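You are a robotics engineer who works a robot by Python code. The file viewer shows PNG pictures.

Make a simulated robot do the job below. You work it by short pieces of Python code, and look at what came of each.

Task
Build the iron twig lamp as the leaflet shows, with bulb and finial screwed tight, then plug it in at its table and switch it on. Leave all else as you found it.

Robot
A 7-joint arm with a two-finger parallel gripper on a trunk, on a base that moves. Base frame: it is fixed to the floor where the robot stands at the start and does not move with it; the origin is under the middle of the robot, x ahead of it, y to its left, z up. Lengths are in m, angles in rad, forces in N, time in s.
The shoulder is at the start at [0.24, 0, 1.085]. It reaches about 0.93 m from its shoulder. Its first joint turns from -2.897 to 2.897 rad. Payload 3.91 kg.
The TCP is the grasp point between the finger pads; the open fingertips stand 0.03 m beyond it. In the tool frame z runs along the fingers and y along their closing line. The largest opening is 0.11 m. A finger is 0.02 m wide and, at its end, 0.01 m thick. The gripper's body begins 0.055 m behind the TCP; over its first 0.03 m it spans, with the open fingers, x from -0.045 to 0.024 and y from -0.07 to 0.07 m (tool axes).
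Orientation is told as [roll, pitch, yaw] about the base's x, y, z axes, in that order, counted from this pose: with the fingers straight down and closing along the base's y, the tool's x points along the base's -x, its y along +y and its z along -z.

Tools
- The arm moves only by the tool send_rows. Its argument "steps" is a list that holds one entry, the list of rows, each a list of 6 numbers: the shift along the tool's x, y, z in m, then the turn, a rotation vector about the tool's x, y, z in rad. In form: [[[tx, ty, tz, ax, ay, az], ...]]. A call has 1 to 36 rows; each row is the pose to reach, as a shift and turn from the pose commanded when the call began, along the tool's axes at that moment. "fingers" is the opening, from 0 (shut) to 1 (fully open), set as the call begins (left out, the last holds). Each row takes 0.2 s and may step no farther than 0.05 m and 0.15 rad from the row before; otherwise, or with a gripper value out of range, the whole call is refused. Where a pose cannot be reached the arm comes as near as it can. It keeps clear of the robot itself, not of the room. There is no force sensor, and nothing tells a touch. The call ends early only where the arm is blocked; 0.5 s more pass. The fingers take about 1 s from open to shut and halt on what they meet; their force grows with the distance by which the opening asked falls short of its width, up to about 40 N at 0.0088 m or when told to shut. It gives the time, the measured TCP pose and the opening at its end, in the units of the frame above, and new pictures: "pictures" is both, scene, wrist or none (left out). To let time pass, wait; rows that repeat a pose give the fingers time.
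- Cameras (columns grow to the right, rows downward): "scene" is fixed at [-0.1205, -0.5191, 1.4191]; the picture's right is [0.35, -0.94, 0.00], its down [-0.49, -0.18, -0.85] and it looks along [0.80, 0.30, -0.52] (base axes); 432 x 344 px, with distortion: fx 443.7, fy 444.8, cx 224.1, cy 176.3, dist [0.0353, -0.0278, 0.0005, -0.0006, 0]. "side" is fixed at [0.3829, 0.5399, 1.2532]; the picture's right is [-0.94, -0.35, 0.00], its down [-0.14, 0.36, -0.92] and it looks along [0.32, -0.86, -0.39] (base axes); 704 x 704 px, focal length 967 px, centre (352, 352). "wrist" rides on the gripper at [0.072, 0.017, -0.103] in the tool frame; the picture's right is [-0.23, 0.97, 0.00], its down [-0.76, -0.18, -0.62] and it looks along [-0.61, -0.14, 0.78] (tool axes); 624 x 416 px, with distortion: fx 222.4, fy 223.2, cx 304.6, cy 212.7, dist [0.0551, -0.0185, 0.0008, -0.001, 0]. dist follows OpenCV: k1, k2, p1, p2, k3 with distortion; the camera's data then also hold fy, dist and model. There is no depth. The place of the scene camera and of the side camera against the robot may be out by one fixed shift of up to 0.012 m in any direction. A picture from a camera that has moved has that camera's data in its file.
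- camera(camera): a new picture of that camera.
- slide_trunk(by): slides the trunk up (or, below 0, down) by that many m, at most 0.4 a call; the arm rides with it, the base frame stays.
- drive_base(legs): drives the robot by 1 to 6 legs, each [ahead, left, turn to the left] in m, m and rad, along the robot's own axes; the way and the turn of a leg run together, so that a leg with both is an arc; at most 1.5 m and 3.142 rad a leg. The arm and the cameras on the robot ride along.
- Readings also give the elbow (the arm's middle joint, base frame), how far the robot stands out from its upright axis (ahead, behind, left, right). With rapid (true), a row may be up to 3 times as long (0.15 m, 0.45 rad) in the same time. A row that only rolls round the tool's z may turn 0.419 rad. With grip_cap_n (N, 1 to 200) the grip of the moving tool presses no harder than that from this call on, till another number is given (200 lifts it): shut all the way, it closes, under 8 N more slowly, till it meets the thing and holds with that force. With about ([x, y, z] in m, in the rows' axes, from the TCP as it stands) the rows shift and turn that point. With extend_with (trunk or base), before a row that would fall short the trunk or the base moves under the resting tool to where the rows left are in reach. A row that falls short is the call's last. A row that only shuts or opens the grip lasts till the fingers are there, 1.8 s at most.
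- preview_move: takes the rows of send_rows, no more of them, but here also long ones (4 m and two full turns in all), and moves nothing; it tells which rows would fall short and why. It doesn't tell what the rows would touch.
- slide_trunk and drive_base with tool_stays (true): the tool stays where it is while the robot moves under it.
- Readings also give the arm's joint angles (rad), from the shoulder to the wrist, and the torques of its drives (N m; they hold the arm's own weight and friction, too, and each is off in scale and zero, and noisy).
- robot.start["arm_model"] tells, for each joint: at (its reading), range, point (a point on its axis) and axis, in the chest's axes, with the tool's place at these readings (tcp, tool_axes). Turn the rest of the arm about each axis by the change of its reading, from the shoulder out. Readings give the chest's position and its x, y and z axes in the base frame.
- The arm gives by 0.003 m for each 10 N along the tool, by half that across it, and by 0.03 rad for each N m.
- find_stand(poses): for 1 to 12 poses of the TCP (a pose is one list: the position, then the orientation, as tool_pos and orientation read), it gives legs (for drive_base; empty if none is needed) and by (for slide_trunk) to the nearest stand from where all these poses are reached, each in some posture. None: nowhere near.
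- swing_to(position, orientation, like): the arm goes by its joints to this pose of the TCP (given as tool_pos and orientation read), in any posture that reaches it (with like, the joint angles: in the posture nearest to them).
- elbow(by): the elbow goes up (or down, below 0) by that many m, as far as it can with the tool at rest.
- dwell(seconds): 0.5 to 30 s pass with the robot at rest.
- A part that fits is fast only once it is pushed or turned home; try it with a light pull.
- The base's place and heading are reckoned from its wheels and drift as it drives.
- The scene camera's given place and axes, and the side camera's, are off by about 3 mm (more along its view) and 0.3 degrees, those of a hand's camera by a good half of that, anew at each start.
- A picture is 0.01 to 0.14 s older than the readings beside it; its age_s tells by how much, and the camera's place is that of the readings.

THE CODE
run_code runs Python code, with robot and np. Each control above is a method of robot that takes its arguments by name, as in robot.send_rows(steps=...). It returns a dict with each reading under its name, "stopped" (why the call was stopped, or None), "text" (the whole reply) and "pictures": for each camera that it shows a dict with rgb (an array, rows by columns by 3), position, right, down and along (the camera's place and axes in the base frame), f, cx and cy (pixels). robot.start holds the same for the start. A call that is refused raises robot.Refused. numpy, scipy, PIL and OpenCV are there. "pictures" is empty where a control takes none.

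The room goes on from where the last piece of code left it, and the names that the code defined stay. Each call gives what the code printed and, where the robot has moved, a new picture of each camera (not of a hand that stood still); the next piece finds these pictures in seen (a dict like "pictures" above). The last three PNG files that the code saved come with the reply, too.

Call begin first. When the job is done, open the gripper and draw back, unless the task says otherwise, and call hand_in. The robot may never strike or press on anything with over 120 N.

Request:
begin()

```text
The code runs in /workdir/runs/start0.
time: 0.0
tool_pos: [0.5567, 0.0182, 1.1627]
orientation: [0.0, -0.001, 0.001]
finger_gap: 0.1101
joint angles: [-1.229, 1.927, 0.916, 2.084, 0.906, 1.901, 2.051]
joint torques: [0.02, 11.17, -6.37, -3.71, -0.04, 0.02, 0.01]
elbow: [0.3782, 0.3031, 1.2308]
trunk travel left (down, up): [-0.6, 0.082]
robot x, y, heading: [-0.0003, -0.0016, 0.003]
stands out: [0.604, 0.34, 0.369, 0.34]
chest position: [0.1392, -0.0012, 1.0849]
chest axes: [[1.0, 0.0, 0.0], [0.0, 1.0, 0.0], [0.0, 0.0, 1.0]]
at 0 s; pictures: scene, wrist, side
```

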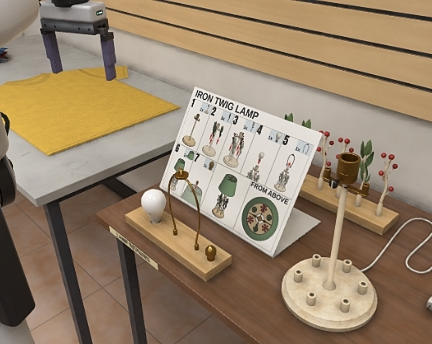

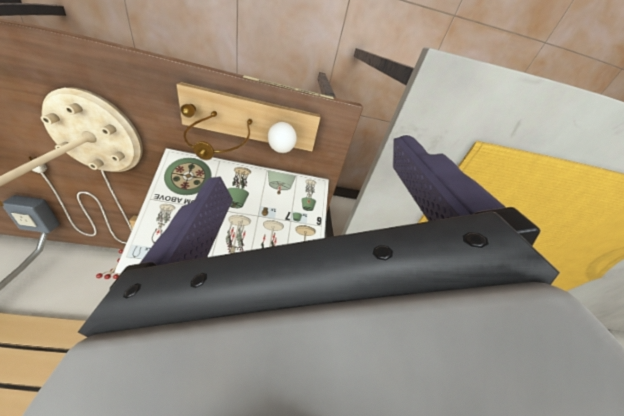

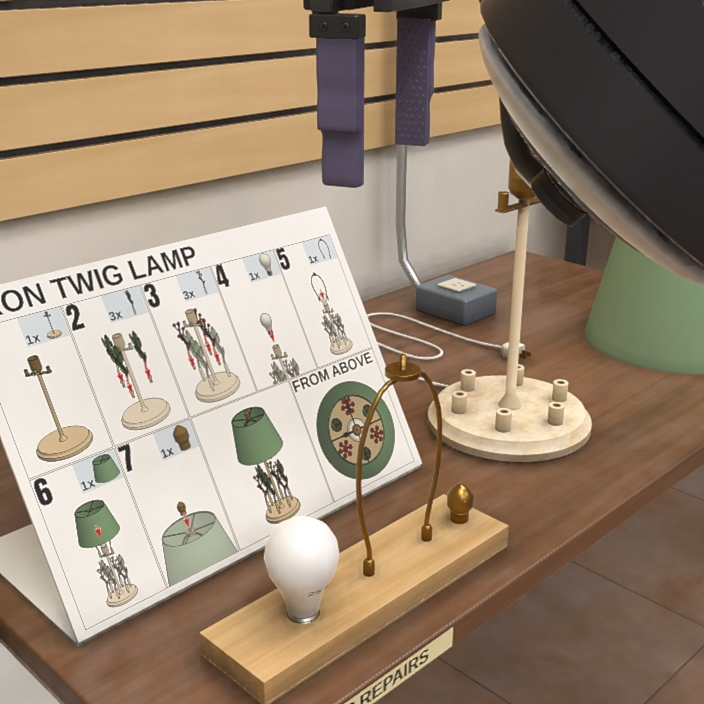

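```python
import os, time, json
from PIL import Image
print(os.getcwd(), os.listdir('.'))
for k,v in robot.start.items():
    if k!='pictures': print(k, v)
for k,p in robot.start['pictures'].items():
    print(k, {a:b for a,b in p.items() if a!='rgb'}, p['rgb'].shape)
print([m for m in dir(robot) if not m.startswith('_')])
P=robot.start['pictures']
Image.fromarray(P['scene']['rgb']).resize((432*3,344*3),Image.LANCZOS).save('s.png')
Image.fromarray(P['side']['rgb']).crop((0,200,440,640)).resize((1320,1320),Image.LANCZOS).save('l.png')
```

```text
/workdir/runs/start0 ['now.json', '.link', '.new', '.mark', '.shown', 'printed.txt', 'pics']
stopped None
text time: 0.0
tool_pos: [0.5567, 0.0182, 1.1627]
orientation: [0.0, -0.001, 0.001]
finger_gap: 0.1101
joint angles: [-1.229, 1.927, 0.916, 2.084, 0.906, 1.901, 2.051]
joint torques: [0.02, 11.17, -6.37, -3.71, -0.04, 0.02, 0.01]
elbow: [0.3782, 0.3031, 1.2308]
trunk travel left (down, up): [-0.6, 0.082]
robot x, y, heading: [-0.0003, -0.0016, 0.003]
stands out: [0.604, 0.34, 0.369, 0.34]
chest position: [0.1392, -0.0012, 1.0849]
chest axes: [[1.0, 0.0, 0.0], [0.0, 1.0, 0.0], [0.0, 0.0, 1.0]]
time 0.0
tool_pos [0.5567, 0.0182, 1.1627]
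orientation [0.0, -0.001, 0.001]
finger_gap 0.1101
joint angles [-1.229, 1.927, 0.916, 2.084, 0.906, 1.901, 2.051]
joint torques [0.02, 11.17, -6.37, -3.71, -0.04, 0.02, 0.01]
elbow [0.3782, 0.3031, 1.2308]
trunk travel left (down, up) [-0.6, 0.082]
robot x, y, heading [-0.0003, -0.0016, 0.003]
stands out [0.604, 0.34, 0.369, 0.34]
chest position [0.1392, -0.0012, 1.0849]
chest axes [[1.0, 0.0, 0.0], [0.0, 1.0, 0.0], [0.0, 0.0, 1.0]]
arm_model {'at': [-1.22958, 1.92737, 0.91682, 2.08375, 0.906, 1.90136, 2.05041], 'range': [[-2.86234, 2.86234], [-1.15192, 2.16421], [-2.56563, 2.56563], [0.03491, 2.56563], [-2.86234, 2.86234], [-2.00713, 2.00713], [-3.00197, 3.00197]], 'point': [[0.1, 0.0, 0.1], [0.1, 0.0, 0.0], [0.1339, 0.0954, 0.0377], [0.2368, 0.3015, 0.1458], [0.3084, 0.2239, 0.2039], [0.4151, 0.0185, 0.2835], [0.4151, 0.0184, 0.2135]], 'axis': [[0.0, 0.0, -1.0], [0.9423, -0.3347, 0.0], [0.3136, 0.883, 0.3491], [0.6659, 0.0575, -0.7438], [0.4359, -0.8391, 0.3254], [0.8873, 0.4612, 0.0007], [0.001, -0.0004, -1.0]], 'slides': [False, False, False, False, False, False, False], 'tcp': [0.4153, 0.0184, 0.0785], 'tool_axes': [[-1.0, 0.0002, -0.001], [0.0002, 1.0, -0.0004], [0.001, -0.0004, -1.0]]}
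scene {'position': array([-0.1205, -0.5191,  1.4191]), 'right': array([ 0.3464, -0.9381,  0.    ]), 'down': array([-0.4909, -0.1813, -0.8521]), 'along': array([ 0.7994,  0.2952, -0.5233]), 'f': 443.7, 'cx': 224.1, 'cy': 176.3, 'fy': 444.8, 'dist': array([ 0.0353, -0.0278,  0.0005, -0.0006,  0.    ]), 'model': 'radial', 'age_s': 0.106} (344, 432, 3)
wrist {'position': array([0.4821, 0.0358, 1.2671]), 'right': array([ 2.281e-01,  9.736e-01, -6.000e-04]), 'down': array([ 0.7611, -0.178 ,  0.6238]), 'along': array([ 0.6072, -0.1427, -0.7817]), 'f': 222.4, 'cx': 304.6, 'cy': 212.7, 'fy': 223.2, 'dist': array([ 0.0551, -0.0185,  0.0008, -0.001 ,  0.    ]), 'model': 'radial', 'age_s': 0.107} (416, 624, 3)
side {'position': array([0.3829, 0.5399, 1.2532]), 'right': array([-0.9369, -0.3495,  0.    ]), 'down': array([-0.1357,  0.3638, -0.9216]), 'along': array([ 0.3221, -0.8634, -0.3882]), 'f': 967.1, 'cx': 352.0, 'cy': 352.0, 'age_s': 0.102} (704, 704, 3)
['Refused', 'start']
at 0 s; pictures: s.png, l.png
```

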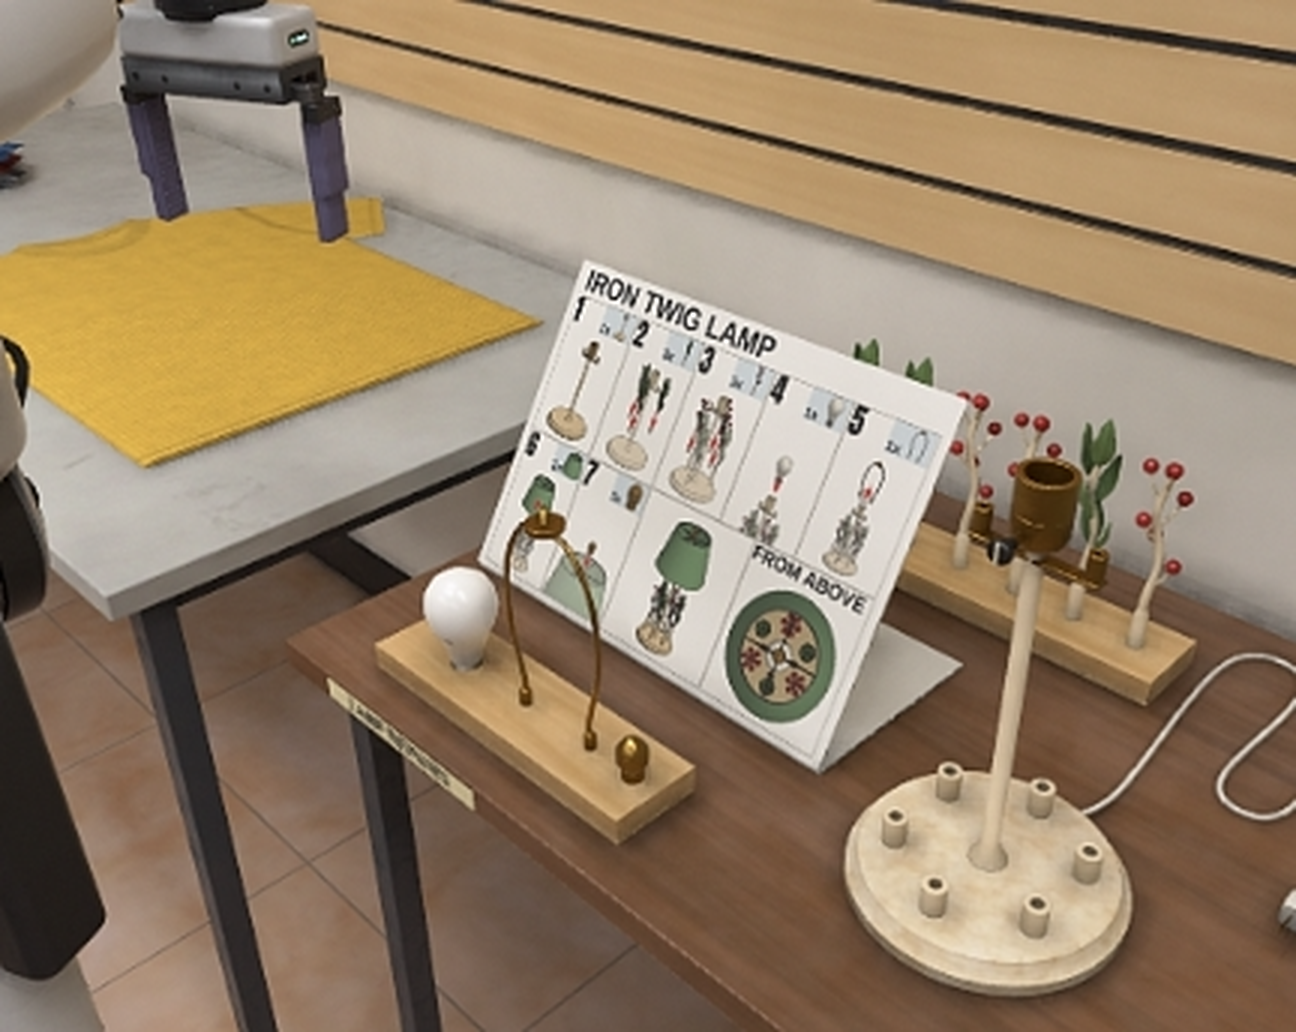

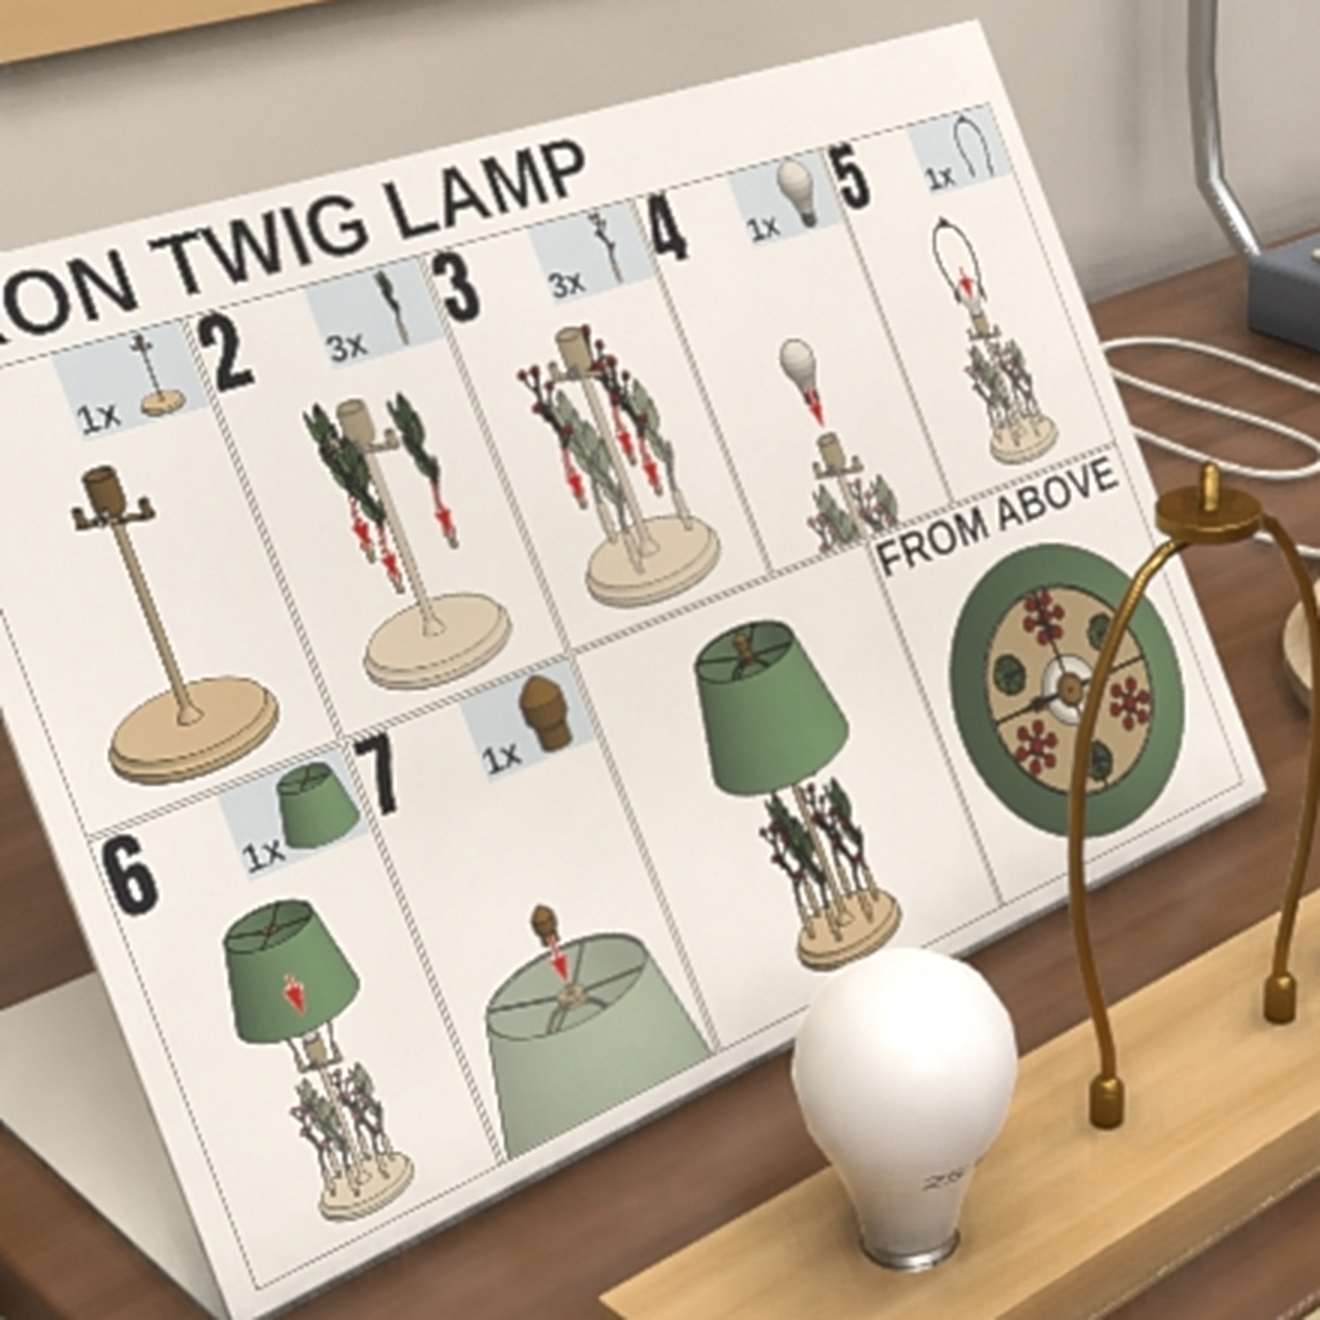

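```python
import cv2
from scipy.spatial.transform import Rotation as Rot
from PIL import ImageDraw
def Kd(p):
    K=np.array([[p['f'],0,p['cx']],[0,p.get('fy',p['f']),p['cy']],[0,0,1.]])
    d=np.array(p.get('dist',np.zeros(5)),float)
    return K,d
def camR(p):
    M=np.array([p['right'],p['down'],p['along']],float).T
    u,s,vt=np.linalg.svd(M); return u@vt
def ray(p,uv):
    K,d=Kd(p)
    n=cv2.undistortPointsIter(np.array([[uv]],float),K,d,None,None,(3,50,1e-9))[0,0]
    v=camR(p)@np.array([n[0],n[1],1]); return np.array(p['position'],float),v/np.linalg.norm(v)
def proj(p,X):
    K,d=Kd(p); X=np.atleast_2d(np.array(X,float))
    Xc=(X-p['position'])@camR(p)
    uv,_=cv2.projectPoints(Xc,np.zeros(3),np.zeros(3),K,d)
    return uv[:,0,:] if len(X)>1 else uv[0,0]
def tri(*obs):
    A=np.zeros((3,3));b=np.zeros(3)
    for p,uv in obs:
        o,v=ray(p,uv);M=np.eye(3)-np.outer(v,v);A+=M;b+=M@o
    X=np.linalg.solve(A,b)
    return X,[np.round(proj(p,X)-uv,1) for p,uv in obs]
def onz(p,uv,z):
    o,v=ray(p,uv);return o+v*(z-o[2])/v[2]
np.set_printoptions(precision=4,suppress=True,linewidth=150)
sc,sd,wr=P['scene'],P['side'],P['wrist']
print('bulb',tri((sc,(153.5,201.5)),(sd,(301,553)),(wr,(282,137))))
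print('harp top',tri((sc,(181.5,169)),(sd,(403,355))))
print('finial',tri((sc,(210.7,251)),(sd,(460,499)),(wr,(188,110))))
print('stem foot',tri((sc,(329,285)),(sd,(511,405)),(wr,(89,137))))
print('leaflet top right',tri((sc,(322.5,133)),(sd,(326,207))))
print('leaflet bot right',tri((sc,(273.5,257)),(sd,(421,467))))
print('leaflet bot left',tri((sc,(159.5,187)),(sd,(79,642))))
print('socket box', tri((sd,(456,286)),(wr,(22,218))))
print('plug', tri((sd,(513,350)),(wr,(40,168))))
```

```text
bulb (array([ 0.6425, -0.0515,  0.8065]), [array([-1.9,  0.9]), array([5.1, 2.1]), array([-0.4,  4.2])])
harp top (array([ 0.5992, -0.1577,  0.9443]), [array([-0.2,  0.5]), array([-0.7, -1.2])])
finial (array([ 0.5587, -0.2313,  0.7721]), [array([-2.5,  1.7]), array([3.5, 0.8]), array([-0.2,  4.7])])
stem foot (array([ 0.5643, -0.4885,  0.7534]), [array([-2.3,  2.6]), array([ 1.7, -0.5]), array([-0. ,  3.5])])
leaflet top right (array([ 0.7711, -0.4174,  0.9916]), [array([-0.2,  1. ]), array([-0.8, -1.8])])
leaflet bot right (array([ 0.639 , -0.3576,  0.7274]), [array([-0.6,  1.4]), array([-1.8, -2.6])])
leaflet bot left (array([0.8138, 0.0227, 0.7294]), [array([-0.1,  0.2]), array([-0.3, -0.5])])
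socket box (array([ 0.7101, -0.808 ,  0.7798]), [array([5.5, 0.5]), array([3.2, 2.2])])
plug (array([ 0.5985, -0.6635,  0.7494]), [array([1.1, 0. ]), array([0.7, 0.5])])
at 0 s; pictures: none, as the robot has not moved
```

```python
R0=np.diag([-1.,1,-1])
def rpy2R(o): return Rot.from_euler('xyz',o).as_matrix()@R0
def R2rpy(R): return Rot.from_matrix(R@R0).as_euler('xyz')
def Rz(a): return Rot.from_euler('z',a).as_matrix()
def Ry(a): return Rot.from_euler('y',a).as_matrix()
def Rx(a): return Rot.from_euler('x',a).as_matrix()
S={'last':robot.start}
def upd(r):
    if 'tool_pos' in r: S['last']=r
    return r
def cur():
    r=S['last']; return np.array(r['tool_pos'],float), rpy2R(r['orientation'])
def brief(r=None):
    r=r or S['last']
    print('t',r.get('time'),'pos',r.get('tool_pos'),'ori',r.get('orientation'),'gap',r.get('finger_gap'),'stopped',r.get('stopped'))
    print('   q',r.get('joint angles'),'tq',r.get('joint torques'),'elb',r.get('elbow'),'trunk',r.get('trunk travel left (down, up)'))
def mkrows(p0,Ra,p1,Rb,step=0.03,astep=0.1,nmin=1):
    d=Ra.T@(np.array(p1)-p0); w=Rot.from_matrix(Ra.T@Rb).as_rotvec()
    n=max(nmin,int(np.ceil(np.linalg.norm(d)/step-1e-9)),int(np.ceil(np.linalg.norm(w)/astep-1e-9)))
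    return [list(map(float,np.r_[d,w]*(i+1)/n)) for i in range(n)]
p,R=cur()
r=robot.preview_move(steps=[mkrows(p,R,[0.5,-0.35,1.25],rpy2R([0,0,-0.4]))])
print(r['text'])
r=robot.camera(camera='wrist'); print(r['text']); print(r.keys())
w=r['pictures']['wrist']; print(R.T@(w['position']-p), R.T@camR(w))
```

```text
every row is in reach
taken
dict_keys(['stopped', 'text', 'taken', 'pictures'])
[ 0.0745  0.0177 -0.1045] [[-0.2291 -0.7615 -0.6063]
 [ 0.9734 -0.1787 -0.1433]
 [ 0.0008 -0.623   0.7822]]
at 0 s; pictures: scene, wrist, side
```

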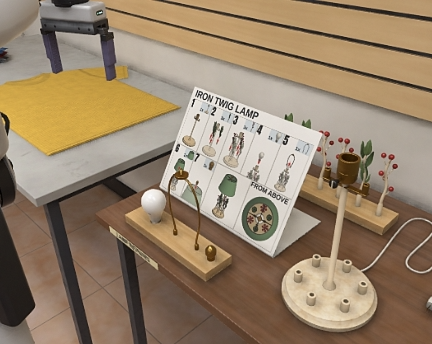

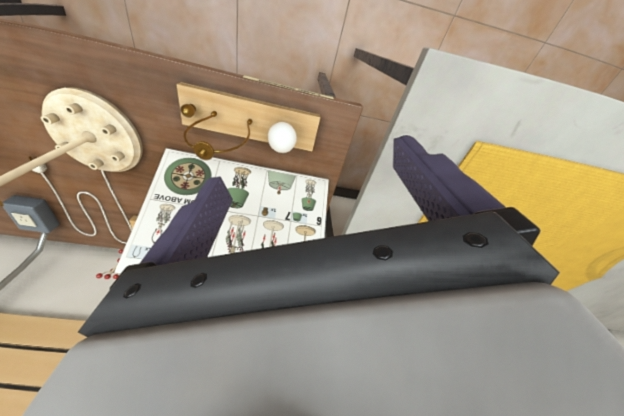

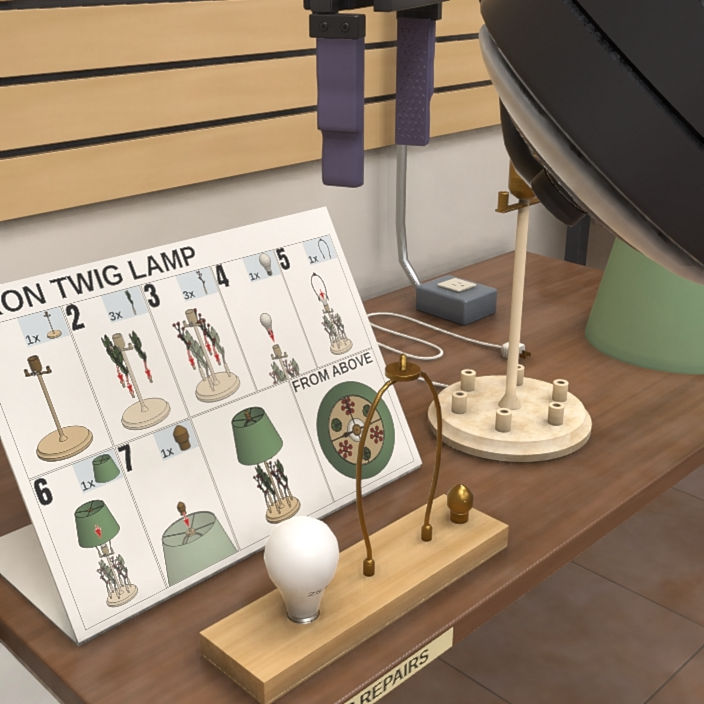

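```python
LOG=[]
def send(rows,**kw):
    r=upd(robot.send_rows(steps=[rows],**kw))
    if r['stopped']: print('STOPPED:',r['stopped'])
    return r
def move(p1,Rb=None,step=0.03,astep=0.1,nmin=1,**kw):
    p,R=cur()
    if Rb is None: Rb=R
    rows=mkrows(p,R,p1,Rb,step,astep,nmin)
    if len(rows)>36: raise Exception('too long %d'%len(rows))
    return send(rows,**kw)
SH={}
def snap(name,cam='wrist'):
    pic=robot.camera(camera=cam)['pictures'][cam]
    pic=dict(pic); pic['tool']=cur(); pic['q']=S['last']['joint angles']; SH[name]=pic; return pic
def crop(pic,box=None,s=3,fn='c.png',marks=None,grid=0):
    im=Image.fromarray(pic['rgb'])
    if box is None: box=(0,0,im.width,im.height)
    box=tuple(int(round(b)) for b in box)
    im=im.crop(box).resize((int((box[2]-box[0])*s),int((box[3]-box[1])*s)),Image.BICUBIC)
    d=ImageDraw.Draw(im)
    if grid:
        for x in range((box[0]//grid+1)*grid,box[2],grid):
            X=(x-box[0]+.5)*s; d.line([(X,0),(X,8)],fill=(0,255,255)); d.text((X+2,8),str(x),fill=(0,255,255))
        for y in range((box[1]//grid+1)*grid,box[3],grid):
            Y=(y-box[1]+.5)*s; d.line([(0,Y),(8,Y)],fill=(0,255,255)); d.text((10,Y-5),str(y),fill=(0,255,255))
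    if marks is not None:
        for m in np.atleast_2d(marks):
            X,Y=(m[0]-box[0]+.5)*s,(m[1]-box[1]+.5)*s
            d.ellipse([X-1.5,Y-1.5,X+1.5,Y+1.5],fill=(0,255,0))
    if fn: im.save(fn)
    return im
r=move([0.55,-0.35,1.25],rpy2R([0,0,-0.4])); print(r['text'])
w=snap('s1'); p,R=cur(); print(R.T@(w['position']-p), R.T@camR(w))
```

```text
time: 3.1
tool_pos: [0.5477, -0.3503, 1.2507]
orientation: [0.004, 0.005, -0.404]
finger_gap: 0.1101
joint angles: [-0.016, 2.149, 1.183, 1.401, 1.009, 1.991, 1.92]
joint torques: [-0.21, 14.19, -7.14, -2.61, 0.05, -0.07, 0.0]
elbow: [0.5368, -0.0293, 1.2909]
joints allow a turn about the tool's z of: [1.047, -4.887]
trunk travel left (down, up): [-0.6, 0.082]
robot x, y, heading: [-0.0003, -0.0016, 0.003]
stands out: [0.62, 0.34, 0.34, 0.419]
chest position: [0.1393, -0.0013, 1.0852]
chest axes: [[1.0, 0.0, -0.0002], [0.0, 1.0, 0.0], [0.0002, 0.0, 1.0]]
[ 0.0745  0.0176 -0.1034] [[-0.2284 -0.7616 -0.6064]
 [ 0.9736 -0.1769 -0.1445]
 [ 0.0027 -0.6234  0.7819]]
at 3 s; pictures: scene, wrist, side
```

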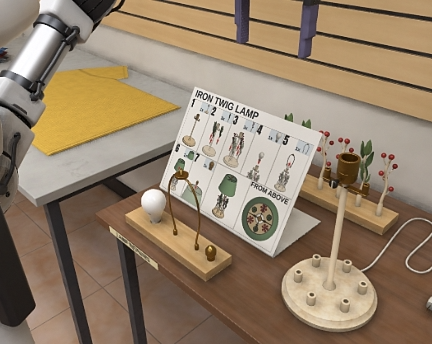

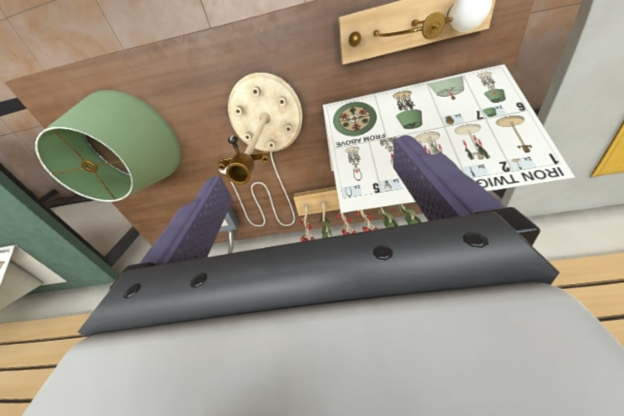

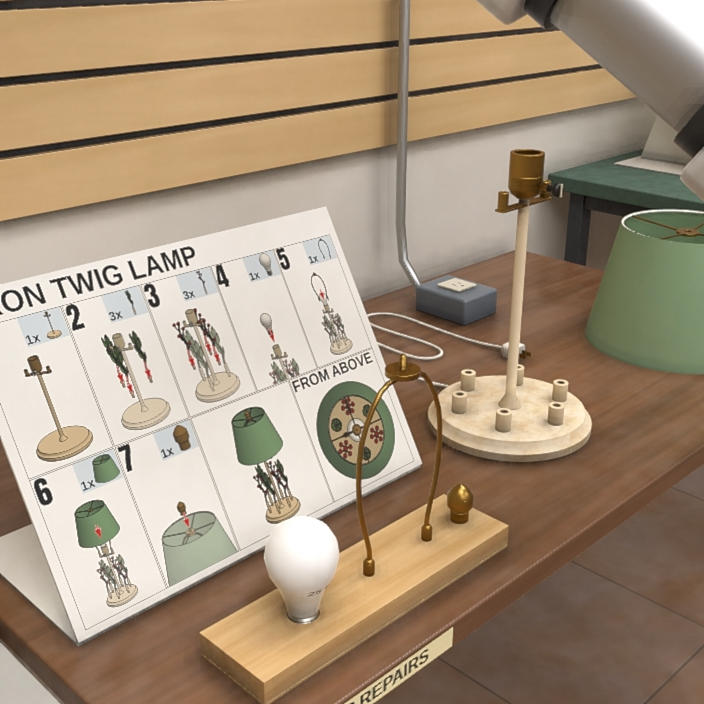

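```python
def ortho(pic,z,x0,x1,y0,y1,res=0.001,fn='o.png',g=0.1):
    xs=np.arange(x1,x0,-res);ys=np.arange(y1,y0,-res)
    X,Y=np.meshgrid(xs,ys,indexing='ij')
    Pw=np.c_[X.ravel(),Y.ravel(),np.full(X.size,z)]
    Xc=(Pw-pic['position'])@camR(pic); K,d=Kd(pic)
    x=Xc[:,0]/Xc[:,2];y=Xc[:,1]/Xc[:,2];r2=x*x+y*y
    k=1+d[0]*r2+d[1]*r2*r2
    u=K[0,0]*(x*k+2*d[2]*x*y+d[3]*(r2+2*x*x))+K[0,2];v=K[1,1]*(y*k+d[2]*(r2+2*y*y)+2*d[3]*x*y)+K[1,2]
    bad=(Xc[:,2]<=0)|(r2>3.2);u[bad]=-9
    im=cv2.remap(pic['rgb'],u.reshape(X.shape).astype('f4'),v.reshape(X.shape).astype('f4'),cv2.INTER_CUBIC)
    im=Image.fromarray(im);dr=ImageDraw.Draw(im)
    if g:
      for gx in np.arange(np.ceil(x0/g)*g,x1,g):
        dr.line([(0,(x1-gx)/res),(im.width,(x1-gx)/res)],fill=(0,255,255));dr.text((2,(x1-gx)/res),'x%.3f'%gx,fill=(0,255,255))
      for gy in np.arange(np.ceil(y0/g)*g,y1,g):
        dr.line([((y1-gy)/res,0),((y1-gy)/res,im.height)],fill=(0,255,255));dr.text(((y1-gy)/res+2,2),'y%.3f'%gy,fill=(0,255,255))
    if fn: im.save(fn)
    return im
ortho(SH['s1'],0.727,0.1,1.2,-1.3,0.3,0.00125)
crop(SH['s1'],(0,0,624,300),2.5,grid=50)
for uv in [(7,81),(345,0),(150,243),(290,232)]: print(uv,onz(SH['s1'],uv,0.727))
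for uv in [(362,105),(0,25),(0,233),(120,248)]: print(uv,onz(wr,uv,0.727))
```

```text
(7, 81) [ 0.1419 -0.9328  0.727 ]
(345, 0) [ 0.4951 -0.2103  0.727 ]
(150, 243) [ 0.6468 -1.1748  0.727 ]
(290, 232) [ 0.9272 -0.6996  0.727 ]
(362, 105) [0.6336 0.1311 0.727 ]
(0, 25) [ 0.3473 -0.5048  0.727 ]
(0, 233) [ 0.7593 -1.03    0.727 ]
(120, 248) [ 0.9074 -0.7152  0.727 ]
at 3 s; pictures: o.png, c.png
```

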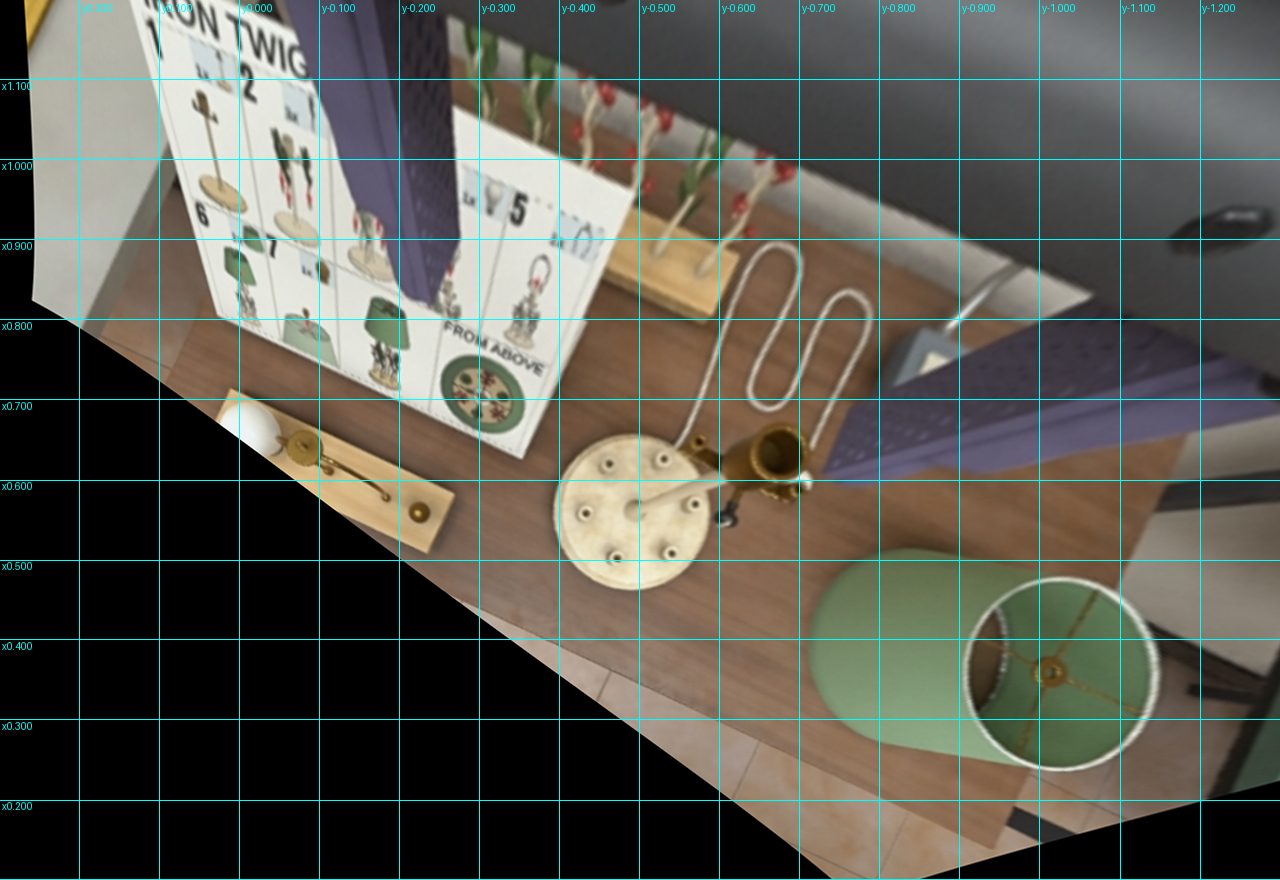

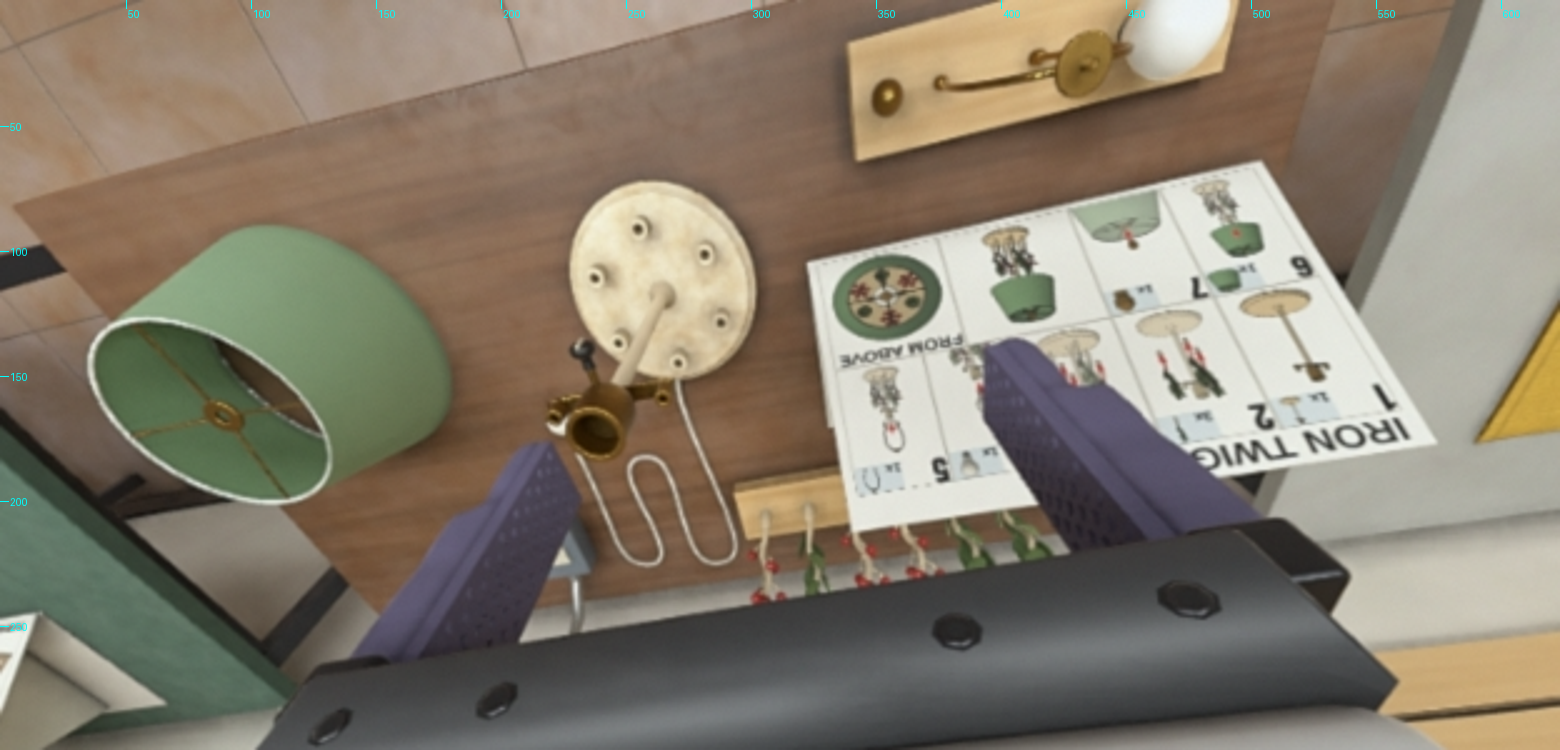

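```python
p,R=cur()
Rb=rpy2R([0,0.5,0.3])
print(Rb[:,2])
print(robot.preview_move(steps=[mkrows(p,R,[0.42,-0.45,1.22],Rb)])['text'])
r=move([0.42,-0.45,1.22],Rb); brief()
snap('s2')
```

```text
[-0.458  -0.1417 -0.8776]
every row is in reach
t 5.3 pos [0.4208, -0.4498, 1.2204] ori [0.001, 0.499, 0.305] gap 0.1101 stopped None
   q [0.194, 2.009, 1.201, 1.414, 0.726, 1.698, 0.946] tq [0.88, 14.66, -7.61, -2.46, -0.5, -0.47, -0.03] elb [0.55, -0.0914, 1.2484] trunk [-0.6, 0.082]
at 5 s; pictures: scene, wrist, side
```

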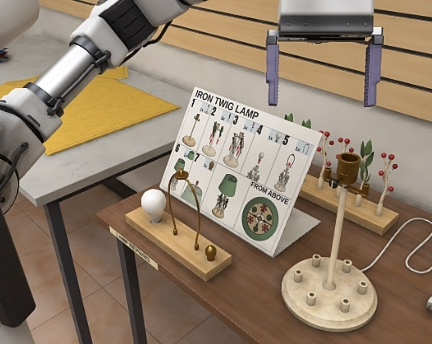

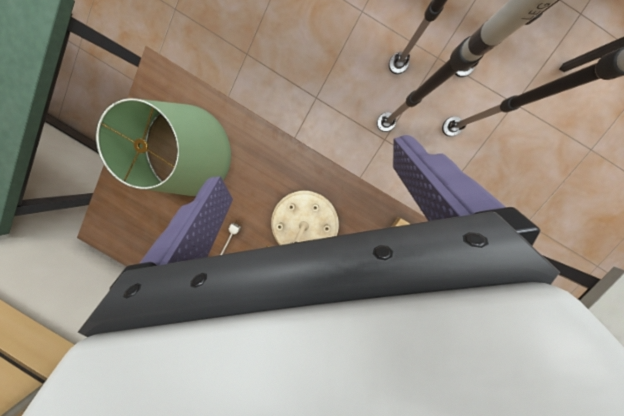

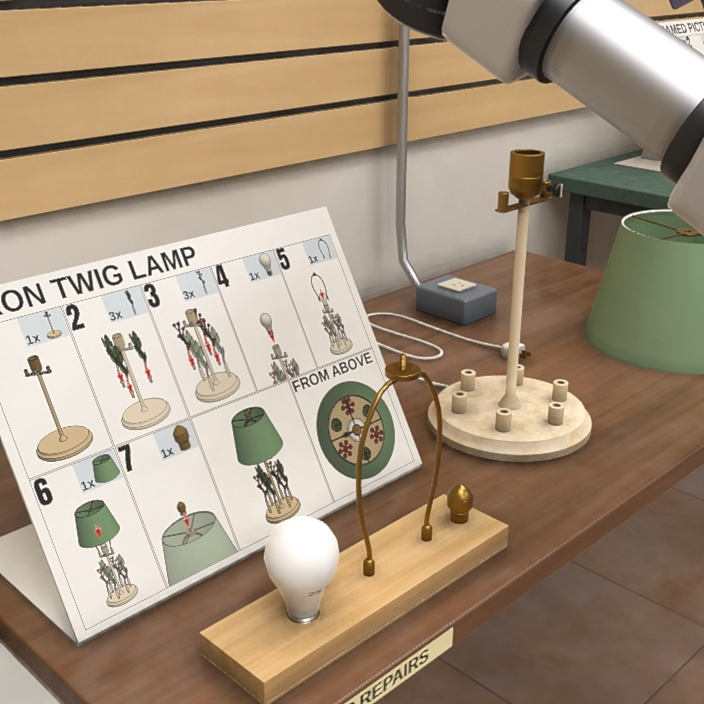

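```python
for uv in [(386,122),(452,127),(400,64),(464,70),(562,68)]: print(uv,onz(SH['s2'],uv,0.0))
crop(SH['s2'],(330,0,624,200),4,grid=50)
```

```text
(386, 122) [ 0.1099 -0.1642  0.    ]
(452, 127) [0.1116 0.1746 0.    ]
(400, 64) [-0.1706 -0.145   0.    ]
(464, 70) [-0.1571  0.1682 -0.    ]
(562, 68) [-0.1896  0.606   0.    ]
at 5 s; pictures: c.png
```

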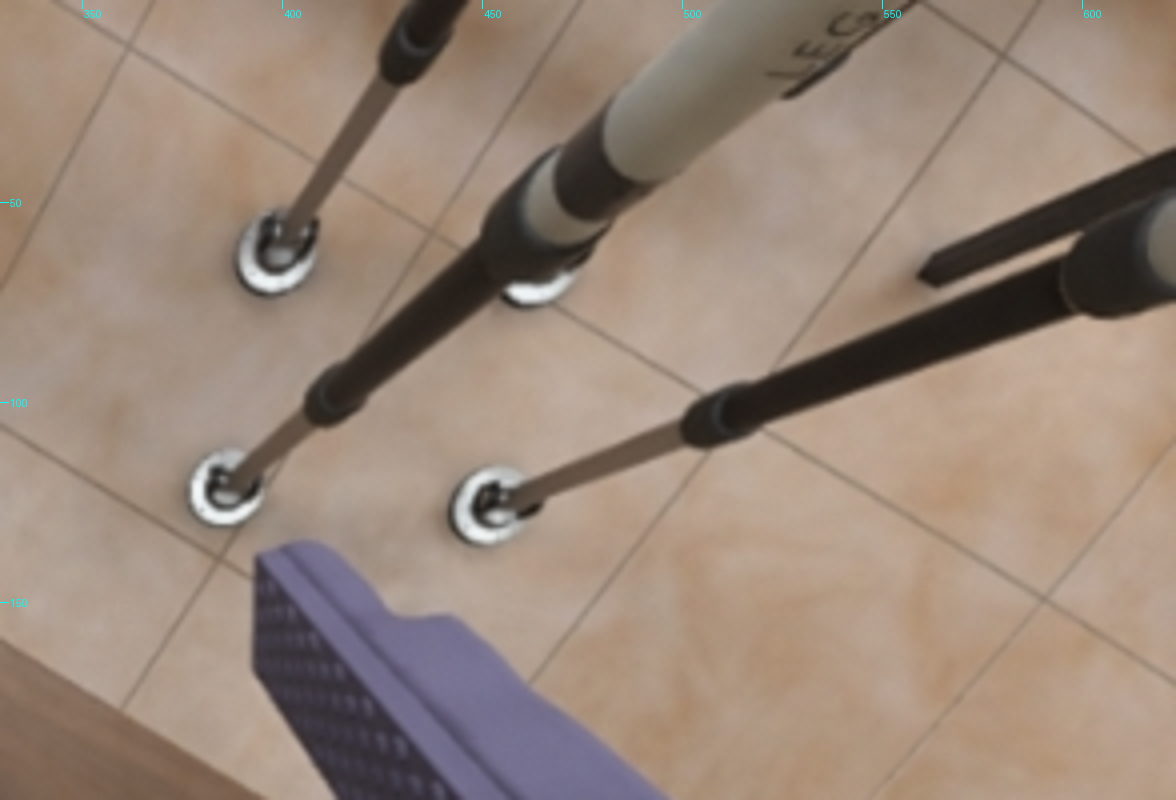

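```python
r=move([0.55,-0.1,1.25],rpy2R([0,0,0])); brief()
r=upd(robot.drive_base(legs=[[0,0,-0.436],[0.09,-0.2,0]])); print(r['text'])
for k,pp in r['pictures'].items(): print(k,{a:b for a,b in pp.items() if a!='rgb'})
```

```text
t 8.4 pos [0.5507, -0.0982, 1.2471] ori [-0.008, -0.002, -0.001] gap 0.1101 stopped None
   q [-0.822, 2.056, 0.848, 1.848, 0.827, 2.012, 1.752] tq [0.48, 11.18, -6.1, -3.46, -0.06, 0.09, -0.05] elb [0.4693, 0.2056, 1.2725] trunk [-0.6, 0.082]
time: 12.2
tool_pos: [0.4502, -0.544, 1.2466]
orientation: [-0.008, -0.004, -0.442]
finger_gap: 0.1101
joint angles: [-0.82, 2.056, 0.848, 1.848, 0.829, 2.012, 1.751]
joint torques: [0.17, 10.83, -6.04, -3.69, -0.02, 0.01, -0.02]
elbow: [0.5067, -0.237, 1.2744]
trunk travel left (down, up): [-0.601, 0.082]
robot x, y, heading: [-0.0023, -0.2215, -0.439]
stands out: [0.595, 0.34, 0.34, 0.34]
chest position: [0.1218, -0.2798, 1.0855]
chest axes: [[0.905, -0.4254, 0.0], [0.4254, 0.905, 0.0002], [-0.0001, -0.0002, 1.0]]
scene {'position': array([-0.1205, -0.5191,  1.4191]), 'right': array([ 0.3464, -0.9381,  0.    ]), 'down': array([-0.4909, -0.1813, -0.8521]), 'along': array([ 0.7994,  0.2952, -0.5233]), 'f': 443.7, 'cx': 224.1, 'cy': 176.3, 'fy': 444.8, 'dist': array([ 0.0353, -0.0278,  0.0005, -0.0006,  0.    ]), 'model': 'radial', 'age_s': 0.112}
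at 12 s; pictures: scene, wrist, side
```

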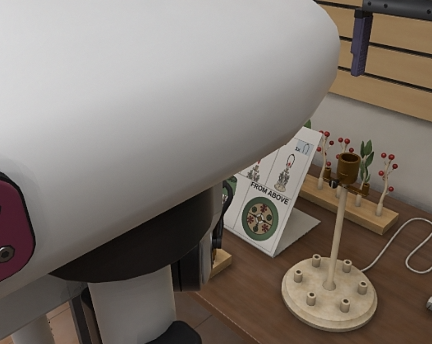

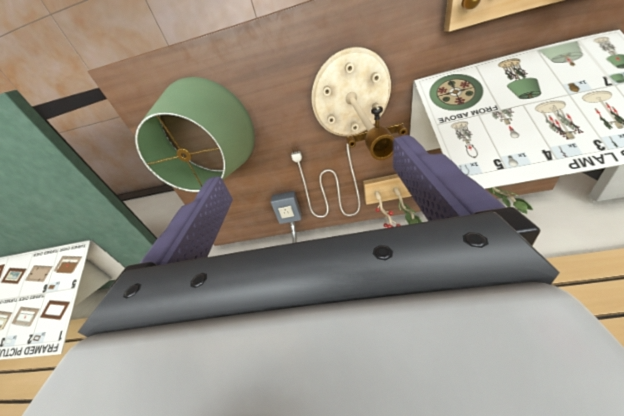

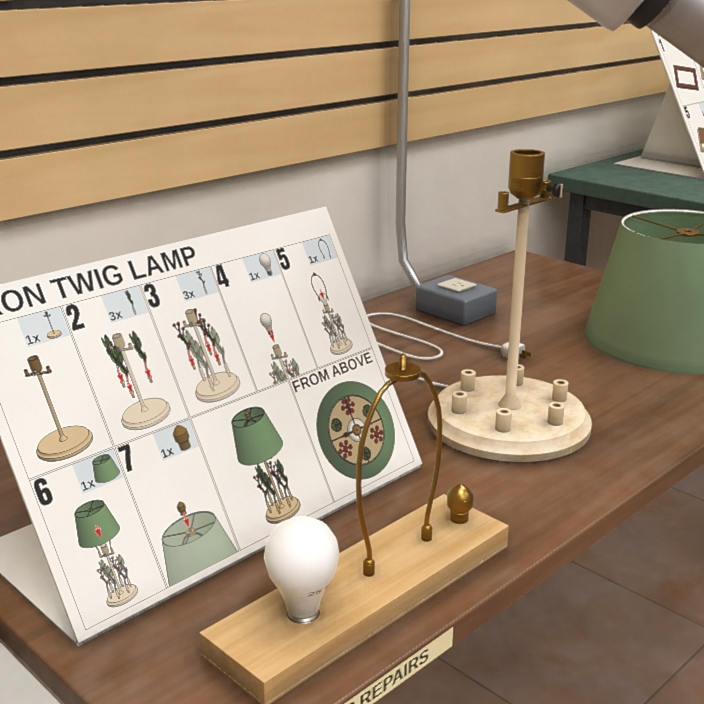

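```python
TH=-0.433
RT=Rz(TH)
def W(n,l,z): return RT@np.array([n,l,z],float)
def T(p): return RT.T@np.array(p,float)
def ori(head=0,tilt=0,roll=0):
    """deg; tool z tilts by tilt from straight down towards heading (table frame); roll about tool z; roll 0: camera below/behind"""
    return RT@Rz(np.radians(head))@Ry(-np.radians(tilt))@R0@Rz(np.radians(roll))
def pv(p1,Rb):
    p,R=cur(); t=robot.preview_move(steps=[mkrows(p,R,p1,Rb,0.05,0.15)])['text']; return t
def go(p1,Rb=None,**kw):
    p,R=cur()
    if Rb is None: Rb=R
    t=pv(p1,Rb)
    if 'every row is in reach' not in t: print(t); raise Exception('not in reach')
    return move(p1,Rb,**kw)
def st():
    p,R=cur(); r=S['last']
    print('T',T(p),'z',RT.T@R[:,2],'x',RT.T@R[:,0],'gap',r['finger_gap'],'t',r['time']); print('   q',r['joint angles'],'tq',r['joint torques'],'elbT',T(r['elbow']),r['trunk travel left (down, up)'])
snap('s3')
go(W(0.88,-0.12,1.2),ori(0,10)); st(); snap('t1')
go(W(0.95,-0.08,1.08),ori(0,10)); st(); snap('t2')
crop(SH['t2'],(0,0,624,300),2.5,grid=50)
```

```text
T [ 0.8803 -0.1211  1.2012] z [ 0.1682 -0.0017 -0.9858] x [-0.9858 -0.002  -0.1682] gap 0.1101 t 14.8
   q [-0.883, 1.951, 1.164, 1.319, 1.365, 1.892, 2.583] tq [-0.54, 16.7, -7.42, -1.37, 0.21, -0.25, -0.02] elbT [0.5665 0.0285 1.2295] [-0.601, 0.082]
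T [ 0.9495 -0.077   1.0795] z [ 0.1741  0.0042 -0.9847] x [-0.9847 -0.001  -0.1741] gap 0.1101 t 16.3
   q [-0.841, 1.785, 1.325, 1.22, 1.524, 1.714, 2.726] tq [0.0, 19.63, -8.18, -0.38, 0.19, -0.28, -0.04] elbT [0.5906 0.0316 1.1698] [-0.601, 0.082]
at 16 s; pictures: scene, wrist, side, c.png
```

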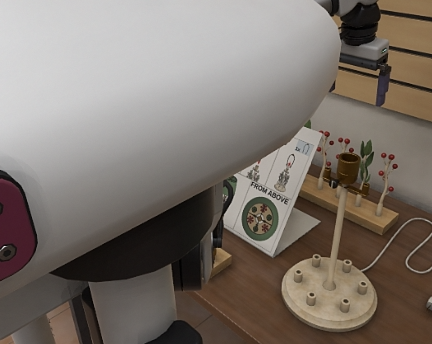

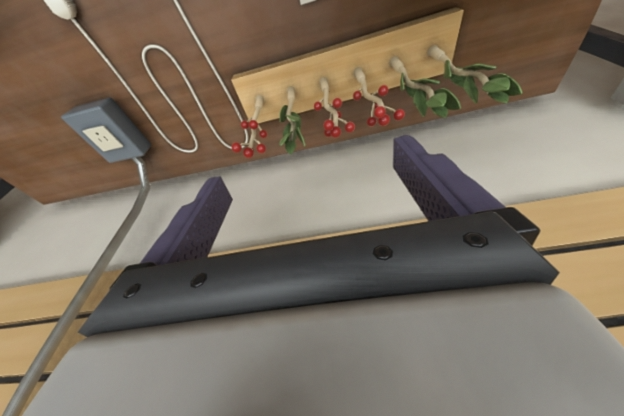

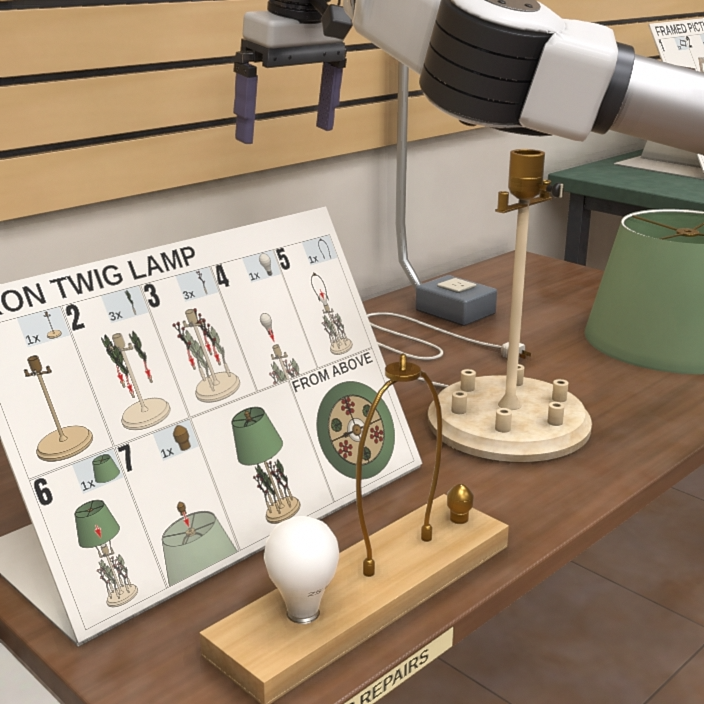

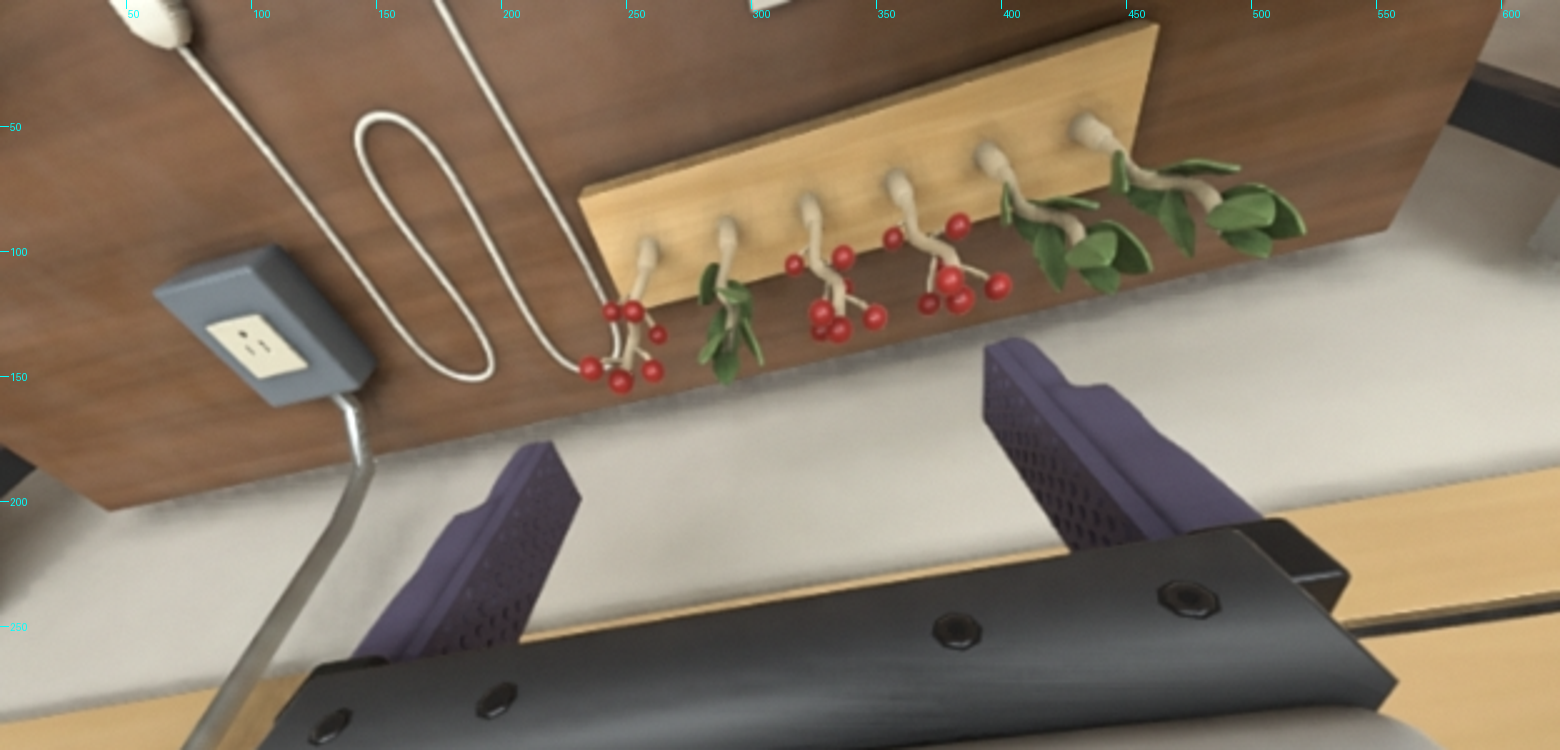

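```python
go(W(0.96,0.08,1.07),ori(0,10)); st(); snap('t3')
go(W(0.93,0.0,1.07),ori(0,25)); st(); snap('t4')
crop(SH['t3'],(100,0,450,220),4,'c1.png',grid=25)
crop(SH['t4'],(150,0,500,220),4,'c2.png',grid=25)
```

```text
would fall short: row 3, 4 (row 3: joint 7 at its end (1 is at the shoulder); short by 0.005 m and 0.0 rad; another posture of the arm reaches the last pose; with extend_with the robot looks for a place from which the rows are in reach)
Traceback (most recent call last):
  File "code10", line 2, in <module>
    go(W(0.96,0.08,1.07),ori(0,10)); st(); snap('t3')
    ~~^^^^^^^^^^^^^^^^^^^^^^^^^^^^^
  File "code9", line 15, in go
    if 'every row is in reach' not in t: print(t); raise Exception('not in reach')
                                                   ^^^^^^^^^^^^^^^^^^^^^^^^^^^^^^^
Exception: not in reach
at 16 s; pictures: scene, wrist, side
```

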